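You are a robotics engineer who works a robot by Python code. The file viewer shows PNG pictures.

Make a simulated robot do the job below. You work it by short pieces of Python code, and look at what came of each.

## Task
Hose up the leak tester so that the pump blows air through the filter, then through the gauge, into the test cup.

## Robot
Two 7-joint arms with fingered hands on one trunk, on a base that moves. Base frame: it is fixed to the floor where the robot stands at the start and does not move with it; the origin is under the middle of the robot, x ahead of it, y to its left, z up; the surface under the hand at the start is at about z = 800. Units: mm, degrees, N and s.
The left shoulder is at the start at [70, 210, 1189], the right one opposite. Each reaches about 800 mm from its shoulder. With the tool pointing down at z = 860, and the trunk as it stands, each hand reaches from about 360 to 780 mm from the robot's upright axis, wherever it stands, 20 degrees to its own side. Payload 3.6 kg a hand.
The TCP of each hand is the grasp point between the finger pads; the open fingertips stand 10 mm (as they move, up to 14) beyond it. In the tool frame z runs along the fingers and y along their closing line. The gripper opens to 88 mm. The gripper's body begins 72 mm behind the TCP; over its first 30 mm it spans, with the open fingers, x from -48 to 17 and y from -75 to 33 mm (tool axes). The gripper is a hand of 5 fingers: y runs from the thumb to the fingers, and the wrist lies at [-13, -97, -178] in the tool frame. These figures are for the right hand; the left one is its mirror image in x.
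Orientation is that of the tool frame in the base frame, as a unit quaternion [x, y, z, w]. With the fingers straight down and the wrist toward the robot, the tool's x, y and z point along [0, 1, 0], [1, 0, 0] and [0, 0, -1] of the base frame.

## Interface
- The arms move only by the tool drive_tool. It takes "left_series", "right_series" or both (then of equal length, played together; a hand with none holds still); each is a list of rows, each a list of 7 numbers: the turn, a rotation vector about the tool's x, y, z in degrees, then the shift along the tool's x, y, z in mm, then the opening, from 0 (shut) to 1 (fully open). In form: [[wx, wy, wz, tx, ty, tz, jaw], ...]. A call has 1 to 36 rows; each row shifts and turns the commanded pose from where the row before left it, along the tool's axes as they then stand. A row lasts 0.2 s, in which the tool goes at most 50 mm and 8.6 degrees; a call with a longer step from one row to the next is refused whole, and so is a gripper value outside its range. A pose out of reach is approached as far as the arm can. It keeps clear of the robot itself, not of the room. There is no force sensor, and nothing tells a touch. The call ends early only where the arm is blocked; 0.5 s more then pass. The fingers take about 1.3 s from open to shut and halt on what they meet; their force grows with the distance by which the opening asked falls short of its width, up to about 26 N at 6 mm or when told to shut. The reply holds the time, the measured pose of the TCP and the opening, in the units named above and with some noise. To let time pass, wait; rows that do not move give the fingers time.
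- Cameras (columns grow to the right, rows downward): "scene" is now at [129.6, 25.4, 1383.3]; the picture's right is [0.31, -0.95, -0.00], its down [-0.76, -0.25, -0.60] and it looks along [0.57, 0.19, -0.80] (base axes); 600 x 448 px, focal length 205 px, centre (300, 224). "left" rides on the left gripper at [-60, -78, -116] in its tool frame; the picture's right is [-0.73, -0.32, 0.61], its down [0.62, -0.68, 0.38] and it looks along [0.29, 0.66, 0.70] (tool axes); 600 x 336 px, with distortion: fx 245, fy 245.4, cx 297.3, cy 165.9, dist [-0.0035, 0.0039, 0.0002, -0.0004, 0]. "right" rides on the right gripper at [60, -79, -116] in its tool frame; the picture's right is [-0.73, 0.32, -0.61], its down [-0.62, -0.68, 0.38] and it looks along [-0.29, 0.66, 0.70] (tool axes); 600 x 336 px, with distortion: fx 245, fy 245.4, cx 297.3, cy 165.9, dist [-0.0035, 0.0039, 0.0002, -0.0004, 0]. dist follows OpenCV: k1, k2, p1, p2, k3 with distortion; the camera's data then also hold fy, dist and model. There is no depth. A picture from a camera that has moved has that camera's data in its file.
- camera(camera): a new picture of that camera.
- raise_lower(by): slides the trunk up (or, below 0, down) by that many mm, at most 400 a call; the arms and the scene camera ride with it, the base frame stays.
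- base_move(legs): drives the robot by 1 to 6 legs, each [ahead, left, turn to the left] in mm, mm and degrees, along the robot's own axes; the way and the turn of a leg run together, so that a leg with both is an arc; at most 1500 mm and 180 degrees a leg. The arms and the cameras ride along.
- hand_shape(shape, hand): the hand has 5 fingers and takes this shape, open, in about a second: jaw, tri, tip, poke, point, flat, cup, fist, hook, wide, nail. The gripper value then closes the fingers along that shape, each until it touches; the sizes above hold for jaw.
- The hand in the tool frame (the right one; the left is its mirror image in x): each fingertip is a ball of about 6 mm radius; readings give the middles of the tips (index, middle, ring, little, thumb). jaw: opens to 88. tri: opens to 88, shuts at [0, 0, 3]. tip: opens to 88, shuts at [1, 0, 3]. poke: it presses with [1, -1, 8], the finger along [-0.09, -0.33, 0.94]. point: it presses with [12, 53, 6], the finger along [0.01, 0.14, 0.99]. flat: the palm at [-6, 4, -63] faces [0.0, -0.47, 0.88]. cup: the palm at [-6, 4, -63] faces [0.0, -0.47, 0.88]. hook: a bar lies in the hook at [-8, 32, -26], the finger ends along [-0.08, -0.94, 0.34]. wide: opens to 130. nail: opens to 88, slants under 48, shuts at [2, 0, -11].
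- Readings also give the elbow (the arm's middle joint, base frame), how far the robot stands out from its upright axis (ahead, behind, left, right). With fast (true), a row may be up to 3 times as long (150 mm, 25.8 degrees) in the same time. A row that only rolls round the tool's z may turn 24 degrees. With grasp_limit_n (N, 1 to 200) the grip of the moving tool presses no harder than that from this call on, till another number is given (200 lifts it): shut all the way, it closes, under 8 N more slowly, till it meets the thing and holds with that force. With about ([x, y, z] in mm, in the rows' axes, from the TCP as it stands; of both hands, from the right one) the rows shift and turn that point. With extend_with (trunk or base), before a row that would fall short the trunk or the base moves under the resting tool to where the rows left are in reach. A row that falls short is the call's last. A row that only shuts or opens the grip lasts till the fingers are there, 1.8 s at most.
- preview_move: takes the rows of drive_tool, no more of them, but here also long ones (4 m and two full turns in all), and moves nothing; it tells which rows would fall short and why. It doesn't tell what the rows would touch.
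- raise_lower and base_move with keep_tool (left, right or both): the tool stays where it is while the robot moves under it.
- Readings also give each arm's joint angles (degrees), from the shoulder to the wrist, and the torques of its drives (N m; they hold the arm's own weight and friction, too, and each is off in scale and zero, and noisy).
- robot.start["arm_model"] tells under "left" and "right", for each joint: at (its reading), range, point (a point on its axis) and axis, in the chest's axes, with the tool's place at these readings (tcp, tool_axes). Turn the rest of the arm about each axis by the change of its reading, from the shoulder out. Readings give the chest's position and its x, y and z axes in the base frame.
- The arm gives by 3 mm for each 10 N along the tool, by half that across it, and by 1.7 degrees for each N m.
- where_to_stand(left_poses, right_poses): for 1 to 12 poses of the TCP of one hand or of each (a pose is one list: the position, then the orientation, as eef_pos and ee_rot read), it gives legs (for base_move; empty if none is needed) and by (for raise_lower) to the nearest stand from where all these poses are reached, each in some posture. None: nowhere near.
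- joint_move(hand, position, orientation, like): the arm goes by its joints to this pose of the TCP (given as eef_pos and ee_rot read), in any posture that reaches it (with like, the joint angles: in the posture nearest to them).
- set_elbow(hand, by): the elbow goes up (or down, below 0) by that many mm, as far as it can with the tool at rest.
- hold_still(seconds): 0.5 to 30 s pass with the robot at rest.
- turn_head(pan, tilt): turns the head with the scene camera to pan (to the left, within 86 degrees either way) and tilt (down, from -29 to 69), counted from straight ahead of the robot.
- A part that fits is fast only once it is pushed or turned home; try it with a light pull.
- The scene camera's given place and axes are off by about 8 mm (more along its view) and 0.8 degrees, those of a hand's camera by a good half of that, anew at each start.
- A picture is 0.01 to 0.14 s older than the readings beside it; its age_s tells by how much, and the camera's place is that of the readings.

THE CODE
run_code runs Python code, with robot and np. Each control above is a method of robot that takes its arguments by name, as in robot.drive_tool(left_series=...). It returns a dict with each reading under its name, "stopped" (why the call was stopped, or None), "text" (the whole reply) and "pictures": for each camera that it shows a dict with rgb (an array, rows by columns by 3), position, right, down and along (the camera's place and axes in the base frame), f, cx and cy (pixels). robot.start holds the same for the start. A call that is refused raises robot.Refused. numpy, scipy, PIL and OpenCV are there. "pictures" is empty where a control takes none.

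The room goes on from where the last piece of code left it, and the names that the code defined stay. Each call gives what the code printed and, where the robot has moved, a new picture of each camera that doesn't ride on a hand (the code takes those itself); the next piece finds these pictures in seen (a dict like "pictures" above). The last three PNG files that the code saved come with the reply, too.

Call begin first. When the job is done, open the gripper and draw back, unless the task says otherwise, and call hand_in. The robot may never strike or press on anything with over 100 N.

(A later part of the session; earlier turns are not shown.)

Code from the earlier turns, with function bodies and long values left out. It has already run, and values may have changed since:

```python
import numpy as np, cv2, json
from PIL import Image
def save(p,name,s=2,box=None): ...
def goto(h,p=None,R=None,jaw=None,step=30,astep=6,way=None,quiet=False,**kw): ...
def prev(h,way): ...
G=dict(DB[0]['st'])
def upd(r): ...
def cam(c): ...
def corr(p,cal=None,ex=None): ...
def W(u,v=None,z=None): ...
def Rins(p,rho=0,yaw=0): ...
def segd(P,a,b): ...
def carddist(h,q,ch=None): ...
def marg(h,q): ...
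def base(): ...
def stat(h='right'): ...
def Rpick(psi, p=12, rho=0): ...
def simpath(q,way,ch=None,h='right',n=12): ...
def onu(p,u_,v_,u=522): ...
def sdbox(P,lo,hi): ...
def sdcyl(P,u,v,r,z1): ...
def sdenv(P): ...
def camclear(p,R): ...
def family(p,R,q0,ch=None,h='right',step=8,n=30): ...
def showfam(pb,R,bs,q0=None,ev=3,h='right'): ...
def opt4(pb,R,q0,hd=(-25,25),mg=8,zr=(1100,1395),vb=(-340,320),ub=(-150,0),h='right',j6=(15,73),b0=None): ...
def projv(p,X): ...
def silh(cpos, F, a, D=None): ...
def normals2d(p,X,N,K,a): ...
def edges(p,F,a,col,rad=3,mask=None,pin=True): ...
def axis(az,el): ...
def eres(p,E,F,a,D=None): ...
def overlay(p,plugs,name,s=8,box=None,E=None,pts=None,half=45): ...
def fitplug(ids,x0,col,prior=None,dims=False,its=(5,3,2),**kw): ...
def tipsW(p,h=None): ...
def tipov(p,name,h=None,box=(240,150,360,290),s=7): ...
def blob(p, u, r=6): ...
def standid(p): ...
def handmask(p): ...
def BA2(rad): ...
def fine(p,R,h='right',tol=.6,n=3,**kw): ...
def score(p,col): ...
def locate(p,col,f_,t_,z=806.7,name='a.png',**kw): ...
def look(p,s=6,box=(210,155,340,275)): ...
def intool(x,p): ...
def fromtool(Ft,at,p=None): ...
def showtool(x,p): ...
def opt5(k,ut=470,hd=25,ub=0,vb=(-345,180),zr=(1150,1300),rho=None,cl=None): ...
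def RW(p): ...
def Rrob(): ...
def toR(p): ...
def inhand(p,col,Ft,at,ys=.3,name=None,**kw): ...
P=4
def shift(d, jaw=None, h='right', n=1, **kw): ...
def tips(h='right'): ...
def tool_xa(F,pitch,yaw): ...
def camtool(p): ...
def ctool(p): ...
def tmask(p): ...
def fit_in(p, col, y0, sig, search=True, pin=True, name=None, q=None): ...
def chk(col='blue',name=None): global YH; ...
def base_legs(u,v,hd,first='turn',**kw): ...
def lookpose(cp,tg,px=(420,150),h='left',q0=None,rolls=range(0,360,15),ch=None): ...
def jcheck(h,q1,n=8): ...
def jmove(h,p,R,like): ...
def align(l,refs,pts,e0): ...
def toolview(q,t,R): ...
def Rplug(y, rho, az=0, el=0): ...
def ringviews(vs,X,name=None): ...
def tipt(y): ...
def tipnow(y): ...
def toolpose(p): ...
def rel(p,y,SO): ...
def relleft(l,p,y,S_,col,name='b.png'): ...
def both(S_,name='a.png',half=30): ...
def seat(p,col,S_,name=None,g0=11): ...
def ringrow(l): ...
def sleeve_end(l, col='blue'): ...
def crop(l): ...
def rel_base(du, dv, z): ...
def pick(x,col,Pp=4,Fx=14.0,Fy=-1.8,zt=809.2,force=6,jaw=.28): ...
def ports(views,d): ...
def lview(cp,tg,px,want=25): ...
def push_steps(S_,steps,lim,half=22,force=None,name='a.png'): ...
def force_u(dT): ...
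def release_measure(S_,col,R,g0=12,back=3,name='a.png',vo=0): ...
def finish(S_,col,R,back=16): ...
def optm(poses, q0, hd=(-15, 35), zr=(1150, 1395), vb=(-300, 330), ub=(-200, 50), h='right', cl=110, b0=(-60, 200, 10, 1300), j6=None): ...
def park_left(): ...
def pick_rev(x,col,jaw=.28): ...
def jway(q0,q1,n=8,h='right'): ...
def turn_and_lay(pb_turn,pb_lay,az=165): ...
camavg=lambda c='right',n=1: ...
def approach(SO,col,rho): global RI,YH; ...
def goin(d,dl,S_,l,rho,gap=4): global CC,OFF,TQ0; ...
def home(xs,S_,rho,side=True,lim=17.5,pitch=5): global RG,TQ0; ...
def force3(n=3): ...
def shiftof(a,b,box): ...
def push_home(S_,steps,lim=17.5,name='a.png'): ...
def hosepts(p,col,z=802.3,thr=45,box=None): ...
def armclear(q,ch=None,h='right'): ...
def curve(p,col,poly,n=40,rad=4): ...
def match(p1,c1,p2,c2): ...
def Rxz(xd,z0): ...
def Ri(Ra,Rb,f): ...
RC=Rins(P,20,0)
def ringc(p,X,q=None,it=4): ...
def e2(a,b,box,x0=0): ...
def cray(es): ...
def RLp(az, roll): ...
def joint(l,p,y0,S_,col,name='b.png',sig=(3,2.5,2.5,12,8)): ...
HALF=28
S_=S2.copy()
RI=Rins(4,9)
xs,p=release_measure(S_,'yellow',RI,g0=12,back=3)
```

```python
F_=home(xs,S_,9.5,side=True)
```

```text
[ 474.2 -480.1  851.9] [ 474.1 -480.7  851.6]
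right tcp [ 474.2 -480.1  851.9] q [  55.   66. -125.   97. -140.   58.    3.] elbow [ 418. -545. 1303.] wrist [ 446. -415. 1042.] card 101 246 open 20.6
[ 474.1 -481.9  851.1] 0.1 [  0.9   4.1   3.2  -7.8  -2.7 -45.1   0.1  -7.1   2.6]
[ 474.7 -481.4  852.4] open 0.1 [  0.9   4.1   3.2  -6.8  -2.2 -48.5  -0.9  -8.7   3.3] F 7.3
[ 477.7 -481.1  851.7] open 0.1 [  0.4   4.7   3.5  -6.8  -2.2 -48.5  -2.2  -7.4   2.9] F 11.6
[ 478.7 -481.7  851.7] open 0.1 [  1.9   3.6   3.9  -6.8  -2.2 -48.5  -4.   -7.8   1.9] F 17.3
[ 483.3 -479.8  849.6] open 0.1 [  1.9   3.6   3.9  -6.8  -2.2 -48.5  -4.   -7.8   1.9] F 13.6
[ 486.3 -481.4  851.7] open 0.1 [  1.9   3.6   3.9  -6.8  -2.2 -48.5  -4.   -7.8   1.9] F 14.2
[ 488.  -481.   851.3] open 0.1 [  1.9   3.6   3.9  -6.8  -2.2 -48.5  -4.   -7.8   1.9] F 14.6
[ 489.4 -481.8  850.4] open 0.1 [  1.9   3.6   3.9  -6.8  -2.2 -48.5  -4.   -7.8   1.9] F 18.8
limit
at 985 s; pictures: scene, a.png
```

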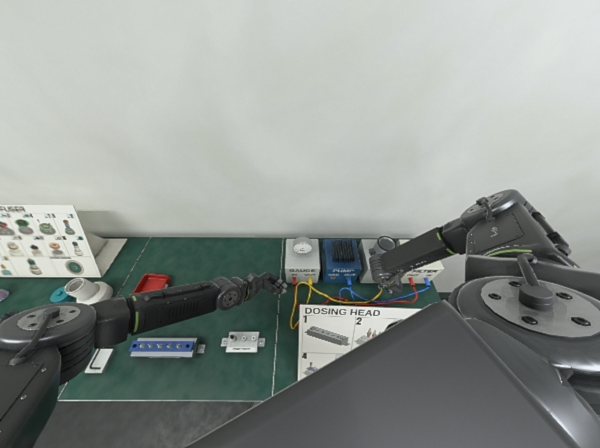

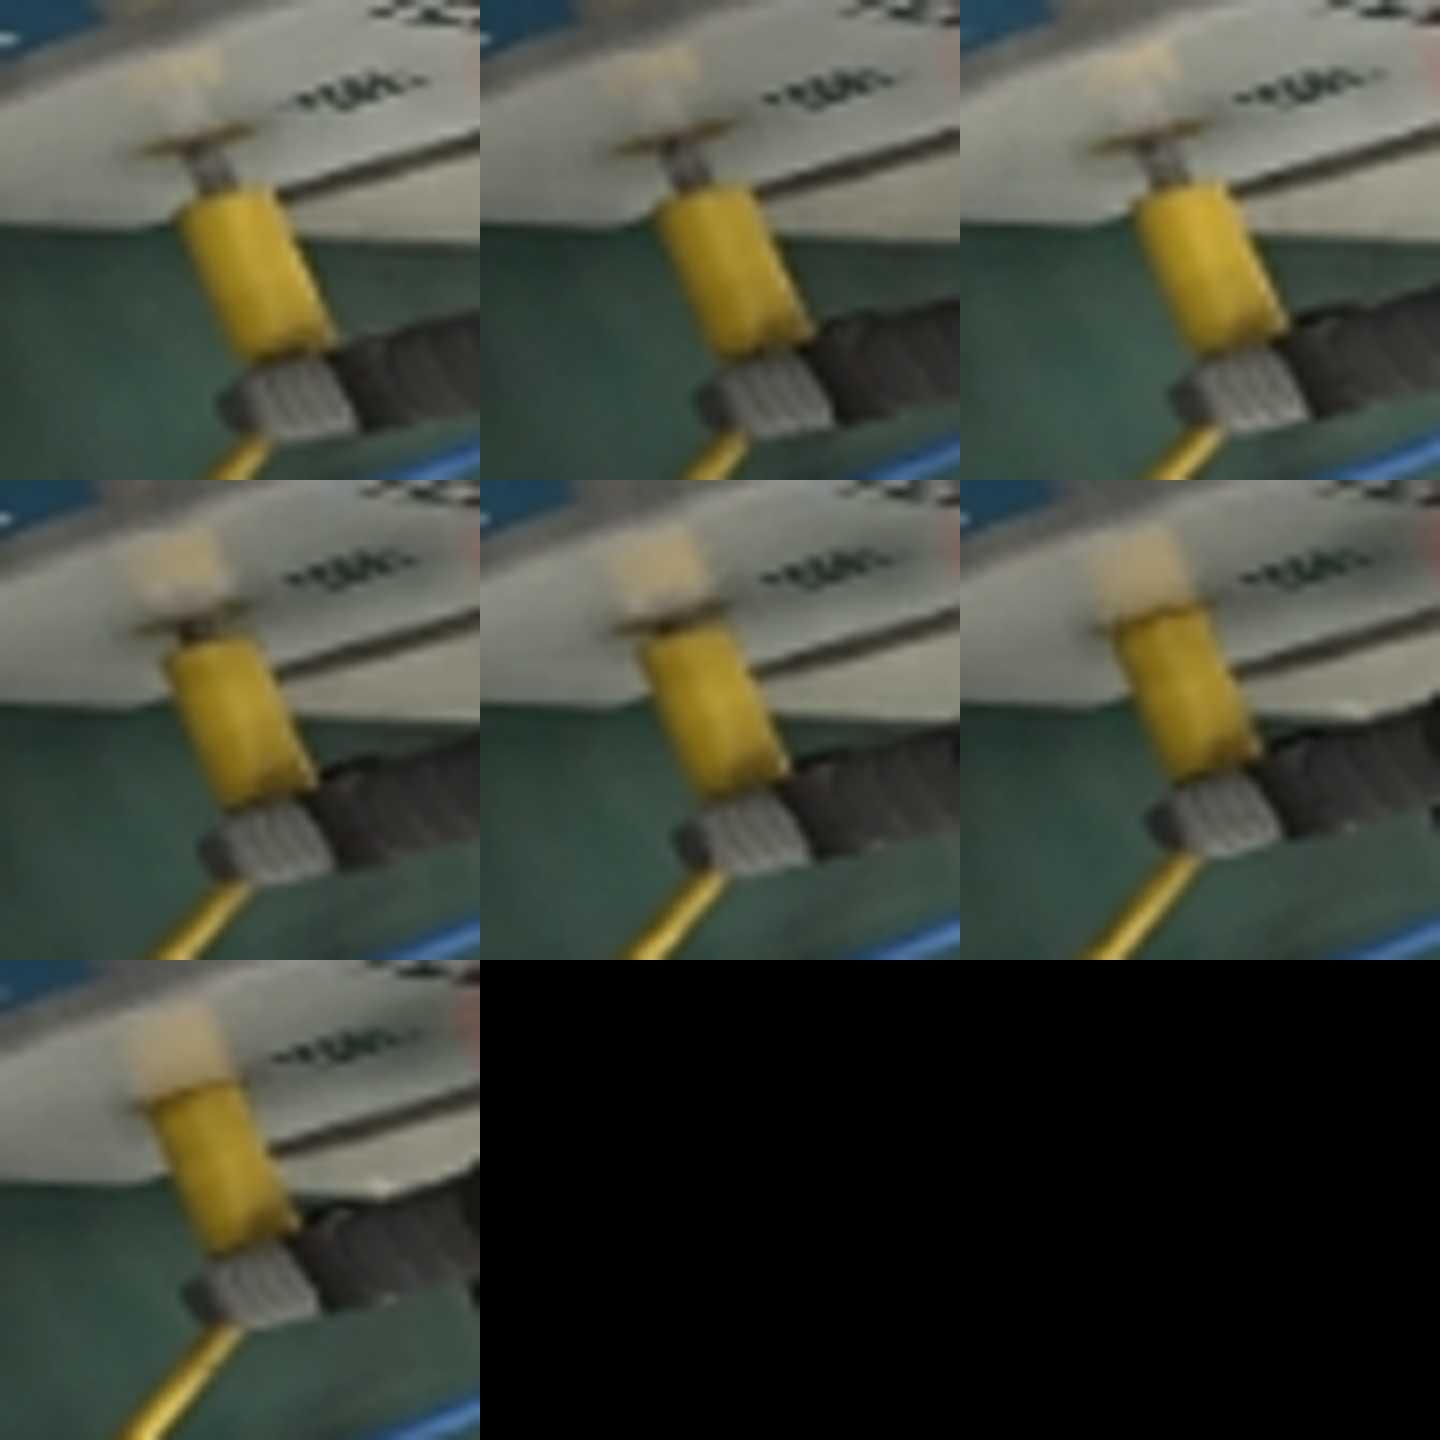

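```python
F_=push_home(S_,[0,2,1.5],21)
```

```text
[ 489.5 -481.8  850.3] [  1.9   3.6   3.9  -6.8  -2.2 -48.5  -4.   -7.8   1.9] F 19.5
[ 489.8 -481.7  850.3] [  0.8   3.5   3.6  -6.8  -2.2 -48.5  -4.   -7.8   1.9] F 24.1
limit
at 988 s; pictures: scene, a.png
```

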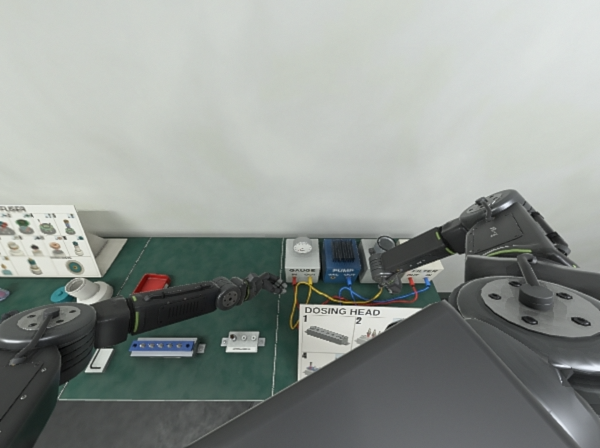

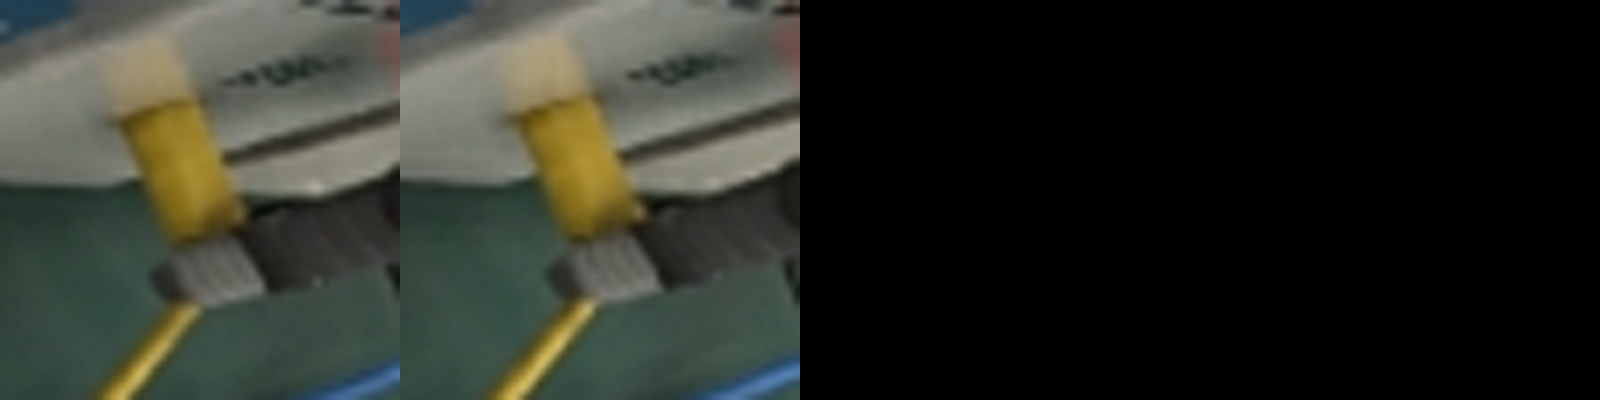

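```python
finish(S_,'yellow',RI,back=13.5)
```

```text
unloaded F 2.9
right tcp [ 454.3 -486.8  884.5] q [  56.   73. -124.  107. -142.   64.    3.] elbow [ 401. -570. 1324.] wrist [ 426. -419. 1075.] card 85 262 open 22.3
fit [ 519.7 -479.2  849.4    0.7   -0.1] n [35] med res 0.15
gap 0.1393100725305203
at 993 s; pictures: scene, a.png, b.png
```

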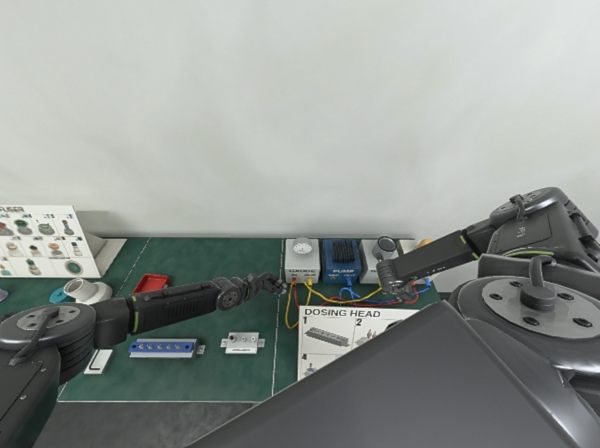

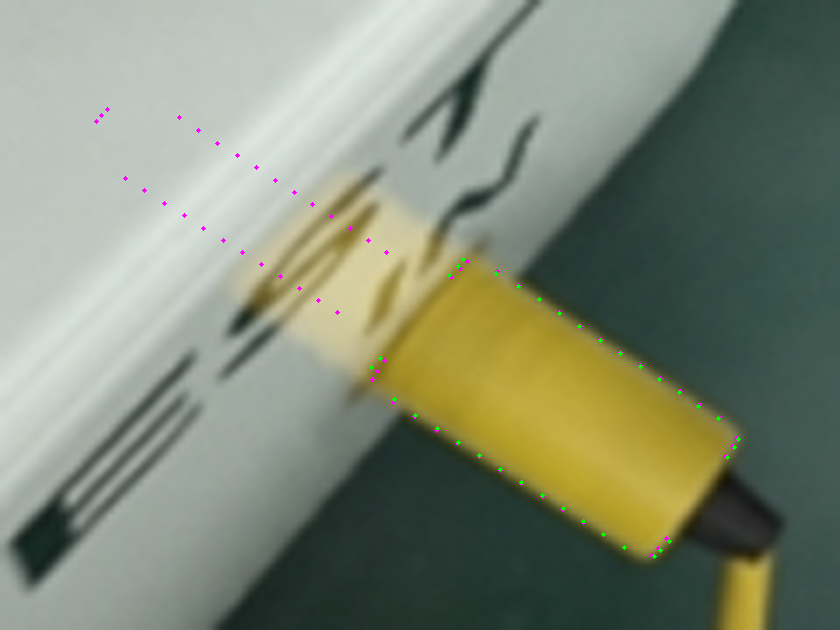

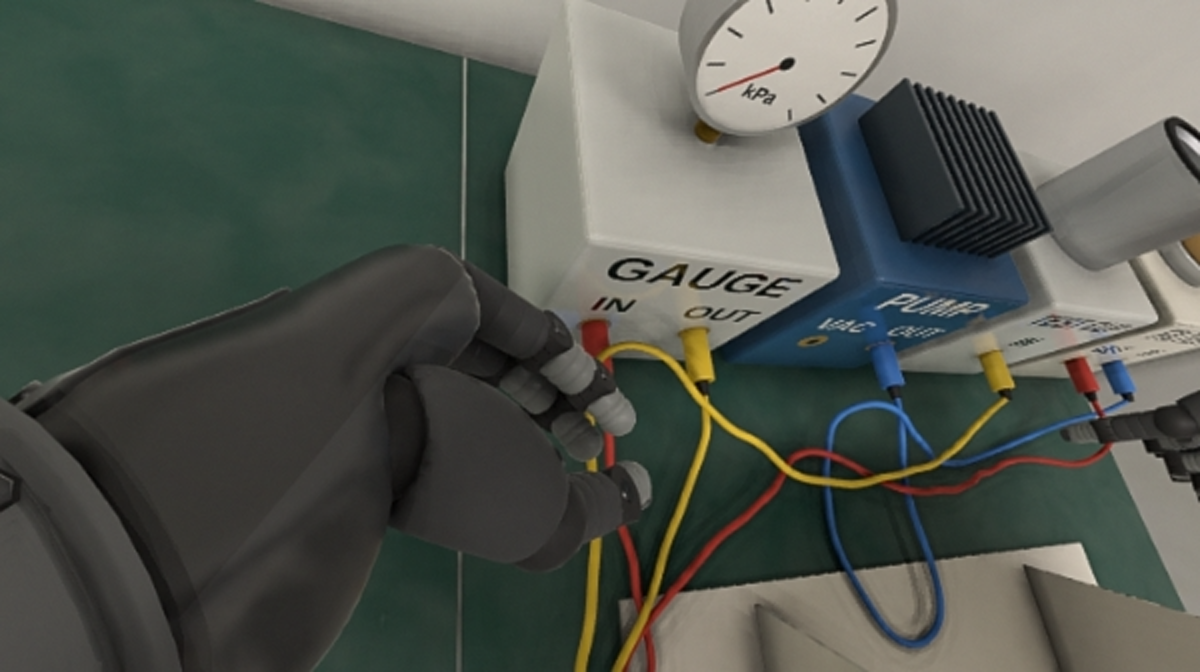

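```python
shift([0,10,40],h='left',n=3); park_left()
ims=[]
for pb,ro,pl in [((452,-490,925),14,[]),((450,-625,920),20,[('red',-596.5),('blue',-656.5)]),((450,-490,930),14,[('yellow',-479)]),((450,-375,935),18,[('blue',-359)]),((452,-290,955),20,[]),((452,-195,945),20,[('yellow',-212.5),('red',-152.5)])]:
    R_=Rins(P,ro); t=prev('right',[(W(*pb),R_)])
    if 'every row' not in t: print(pb,t[:150]); continue
    goto('right',W(*pb),R_,step=25,quiet=True)
    if not pl: continue
    upd(robot.hold_still(seconds=.5)); stat(); p=cam('right'); qq=corr(p)
    for col,v in pl:
        xs=seat(p,col,np.array([520,v,849.4]),None,g0=0.3); c_=projv(qq,W(xs[:3]+[-8,0,0])).round().astype(int)
        im=overlay(qq,[],None,7,(c_[0]-36,c_[1]-32,c_[0]+36,c_[1]+32)); cv2.putText(im,'%s v=%d'%(col,v),(5,25),0,.8,(255,255,255),2); ims.append(im)
ims+=[np.zeros_like(ims[0])]*(-len(ims)%3)
Image.fromarray(np.vstack([np.hstack(ims[i:i+3]) for i in range(0,len(ims),3)])).save('a.png')
```

```text
left tcp [ 359.3  193.4 1203.6] q [ 84.  82. -97. 118. 123. -33.  -7.] elbow [ -38.  338. 1389.] wrist [ 248.  310. 1331.] card 555 507 open 9.7
right tcp [ 450.5 -628.4  919.7] q [  57.   95. -125.   97. -131.   32.  -28.] elbow [ 319. -631. 1392.] wrist [ 424. -600. 1120.] card 102 323 open 22.2
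fit [ 518.7 -596.5  849.4    0.1    0. ] n [30] med res 0.03
fit [ 518.5 -656.6  849.4   -0.6    0. ] n [34] med res 0.08
right tcp [ 449.3 -488.4  931.4] q [  58.   84. -119.  116. -141.   62.   -5.] elbow [ 365. -603. 1361.] wrist [ 423. -439. 1126.] card 100 292 open 22.2
fit [ 519.9 -478.6  849.4    0.7    0. ] n [32] med res 0.11
right tcp [ 451.8 -373.6  933.9] q [  60.   70. -117.  120. -136.   71.    6.] elbow [ 416. -554. 1327.] wrist [ 425. -336. 1131.] card 101 268 open 22.2
fit [ 520.  -360.4  849.4    0.2    0. ] n [30] med res 0.07
right tcp [ 452.6 -196.5  944.5] q [  74.   38. -124.  112. -119.   74.   23.] elbow [ 493. -394. 1317.] wrist [ 425. -167. 1146.] card 106 280 open 22.2
fit [ 520.7 -213.   849.4   -0.    -0. ] n [33] med res 0.06
fit [ 520.6 -152.8  849.4   -0.    -0. ] n [26] med res 0.07
at 1009 s; pictures: scene, a.png
```

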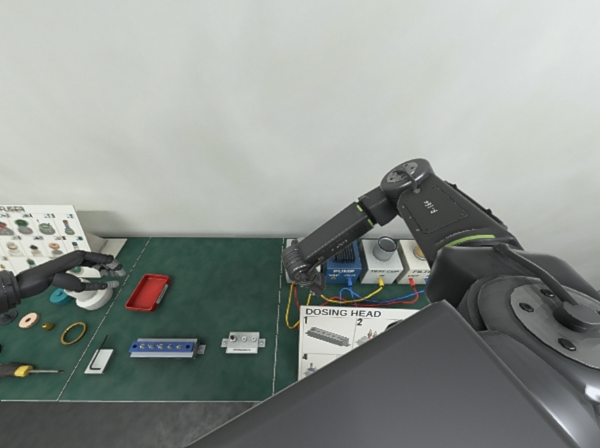

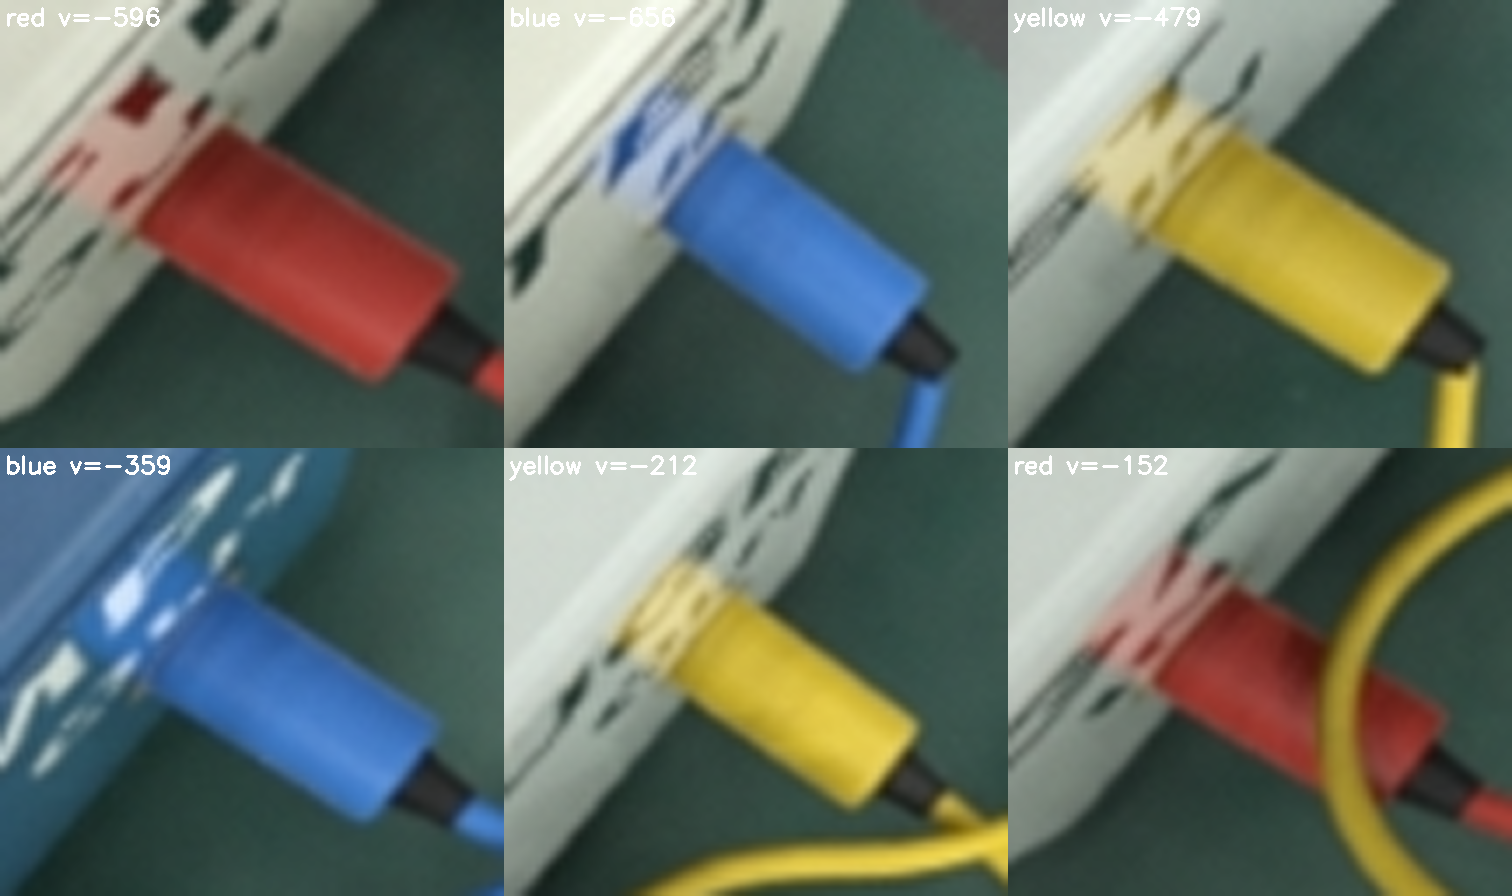

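```python
way=[(W(462,-190,985),RC),(W(470,-50,1000),Rins(P,28)),(W(480,-20,1090),Rins(P,45))]
out,ok=simpath(np.array(G['right_joint angles']),way); print(ok,[(q.round(),round(marg('right',q)),np.round(carddist('right',q))) for q in out[11::12]])
t=prev('right',way); print(t[:150]); assert 'every row' in t
goto('right',way=way,step=25,quiet=True); stat()
upd(robot.hand_shape(shape='jaw',hand='right')); shift([0,0,0],jaw=1,n=2,grasp_limit_n=200); shift([0,0,0],jaw=1,h='left',n=2,grasp_limit_n=200)
upd(robot.hold_still(seconds=3)); print(G['right_opening'],G['left_opening'])
s=cam('scene'); save(s,'s.png'); l=cam('left'); save(l,'l.png'); save(robot.start['pictures']['scene'],'a.png')
```

```text
True [(array([  79.,   39., -121.,  115., -114.,   77.,   21.]), 4, array([144., 296.])), (array([  78.,   22., -112.,   99., -107.,   75.,   20.]), 6, array([200., 288.])), (array([  83.,   31., -105.,  111., -108.,   69.,   21.]), 12, array([255., 312.]))]
every row is in reach
right fingertips at the last pose, as now bent (base frame): [[474.0, 78.0, 1076.0], [468.0, 60.0, 1122.0], [454.0, 55.0, 1128.0
right tcp [ 479.7  -19.6 1091.5] q [  89.   30. -111.  112. -105.   64.   23.] elbow [ 510. -345. 1388.] wrist [ 452.  -77. 1286.] card 256 324 open 22.2
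86.4 80.7
at 1026 s; pictures: scene, s.png, l.png, a.png
```

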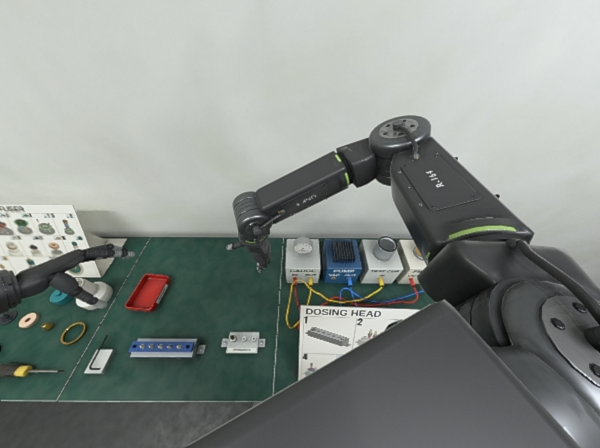

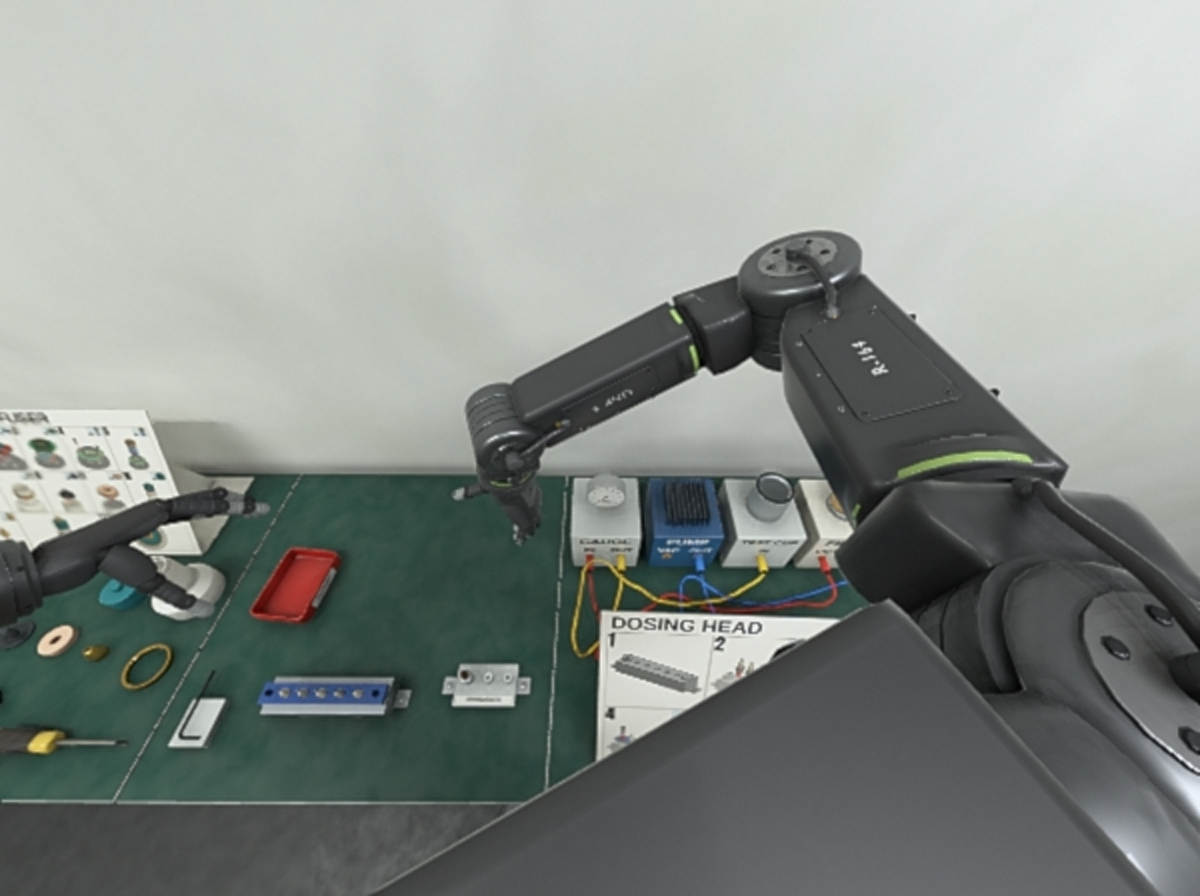

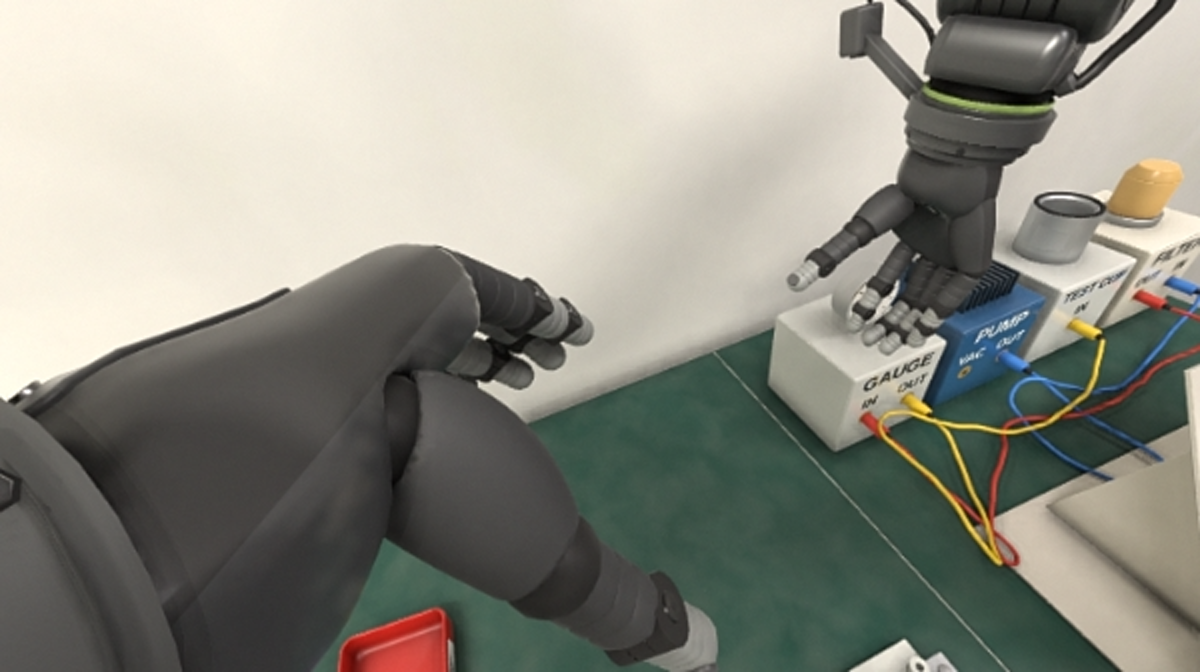

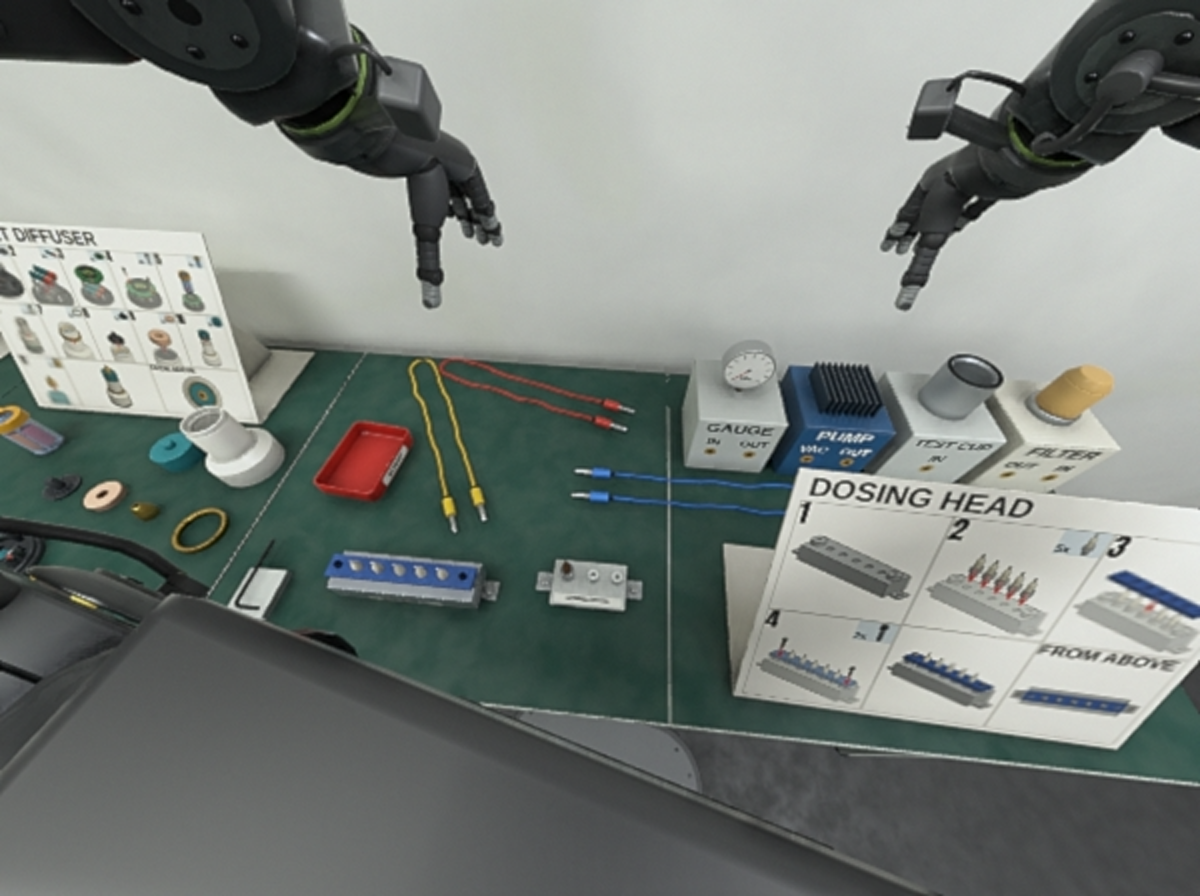

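```python
b=base(); base_legs(b[0]-200,b[1]+50,25); upd(robot.hold_still(seconds=5)); stat(); stat('left')
l=cam('left'); save(l,'l.png',3); s=cam('scene'); save(s,'s.png',5,(230,170,470,330))
```

```text
base [-151.2 -130.    24.9] None t 1030.0
right tcp [ 278.    30.7 1091.3] q [  89.   30. -111.  112. -106.   64.   24.] elbow [ 310. -294. 1388.] wrist [ 251.  -26. 1287.] card 267 320 open 86.4
left tcp [ 158.5  243.3 1203.4] q [ 84.  82. -97. 118. 123. -32.  -8.] elbow [-237.  392. 1390.] wrist [  48.  361. 1330.] card 664 673 open 80.7
at 1037 s; pictures: scene, l.png, s.png
```

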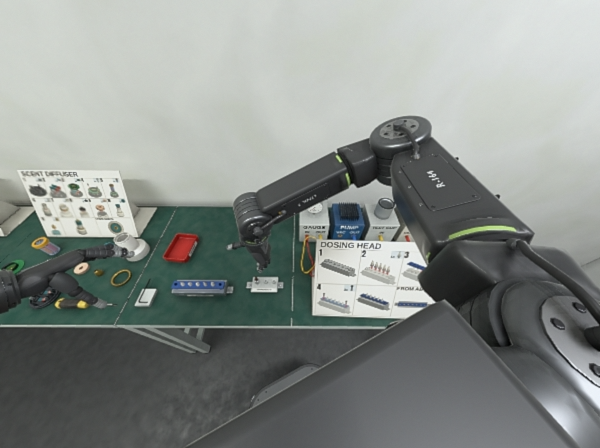

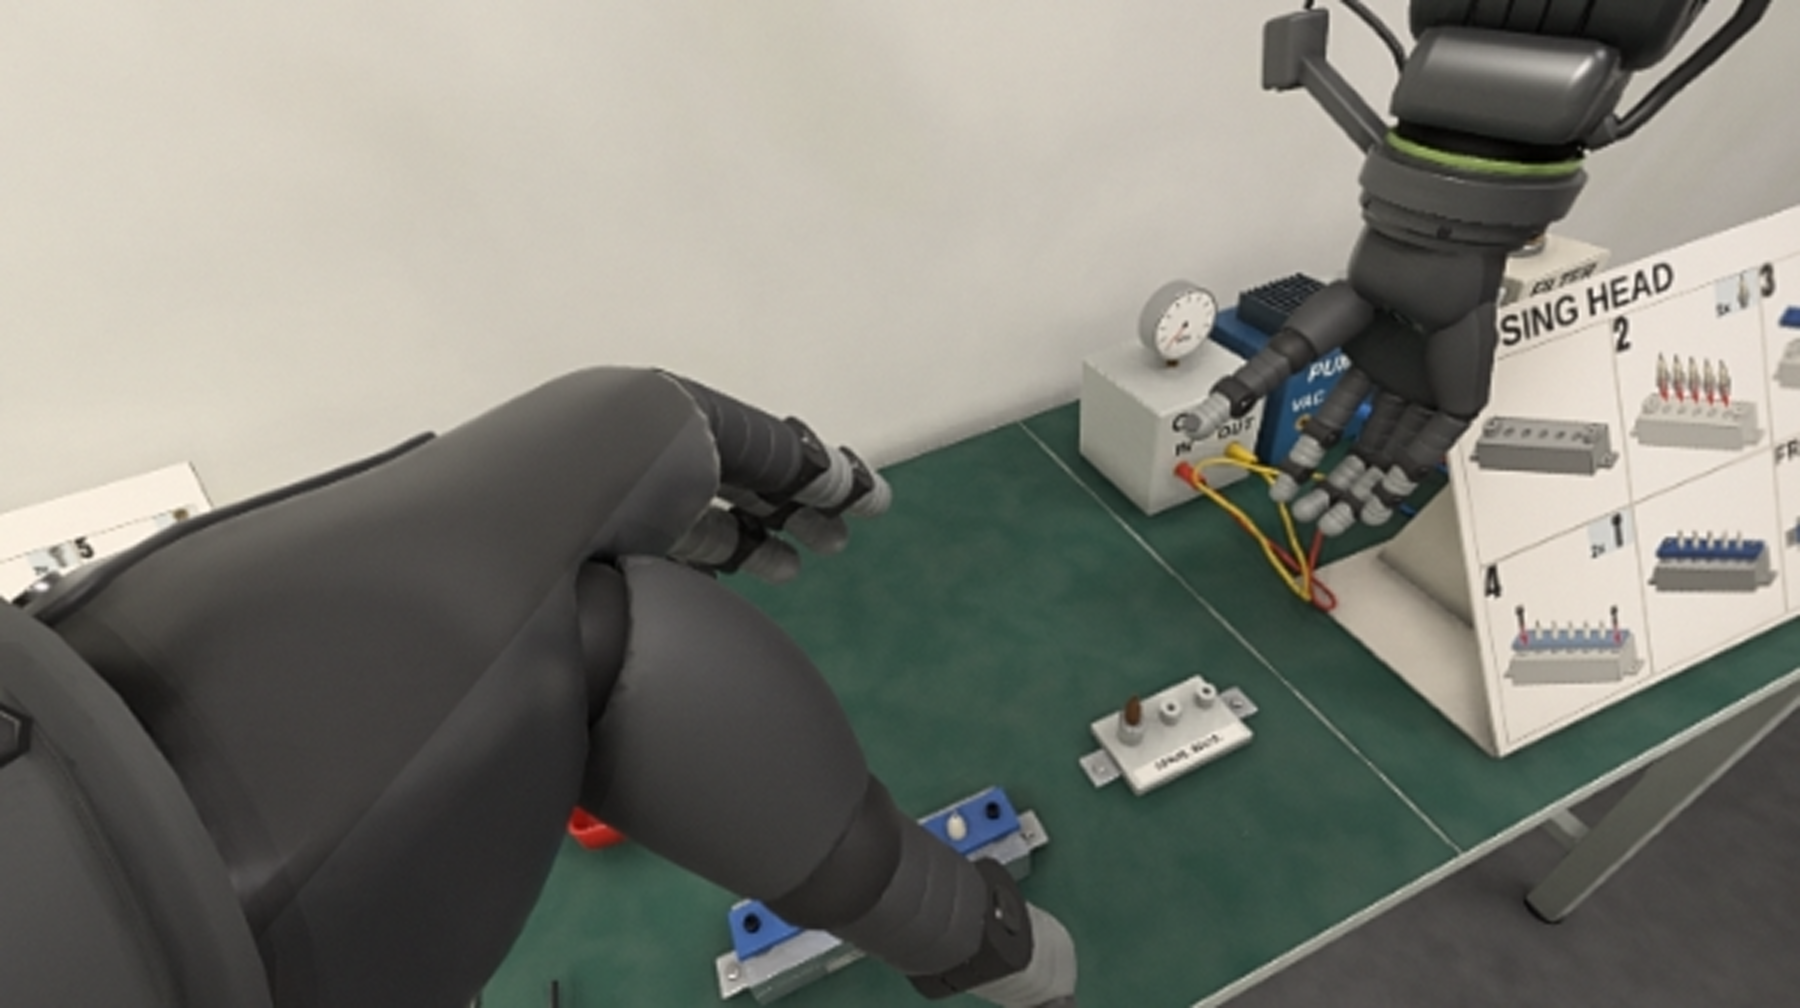

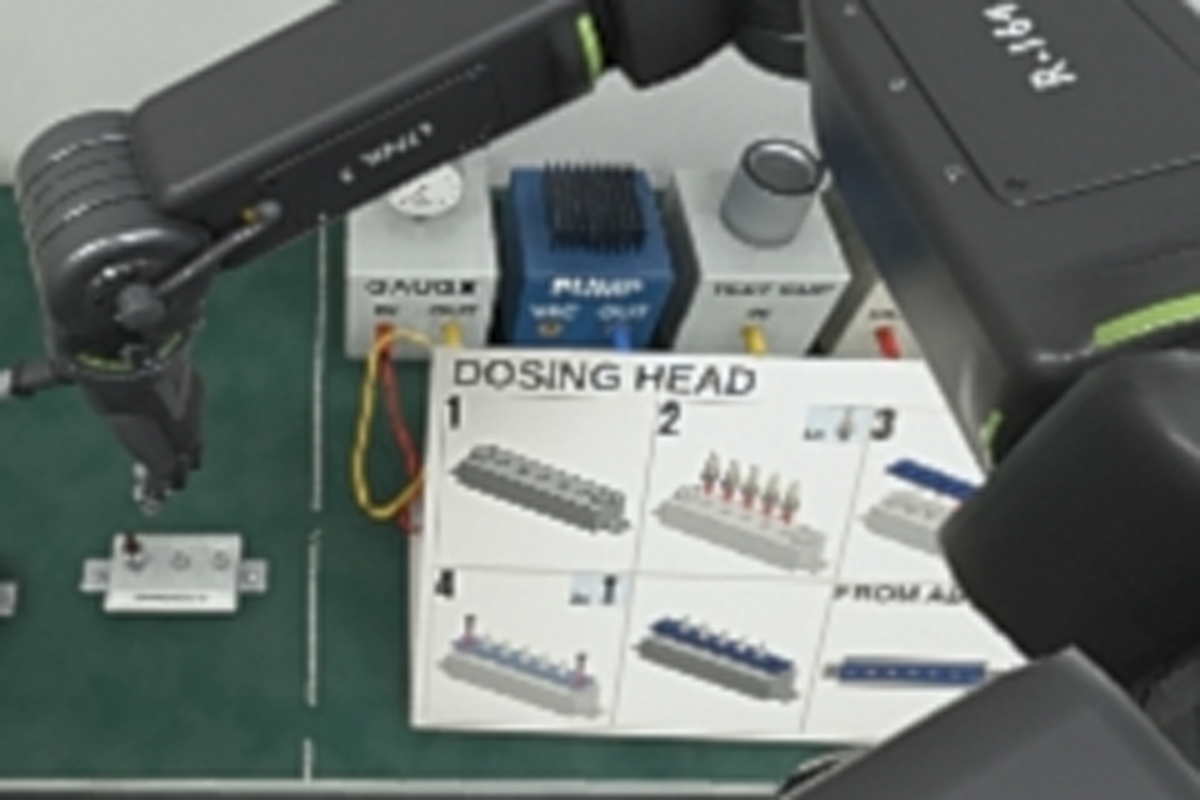

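Request:
hand_in()

```text
Handed in.
```

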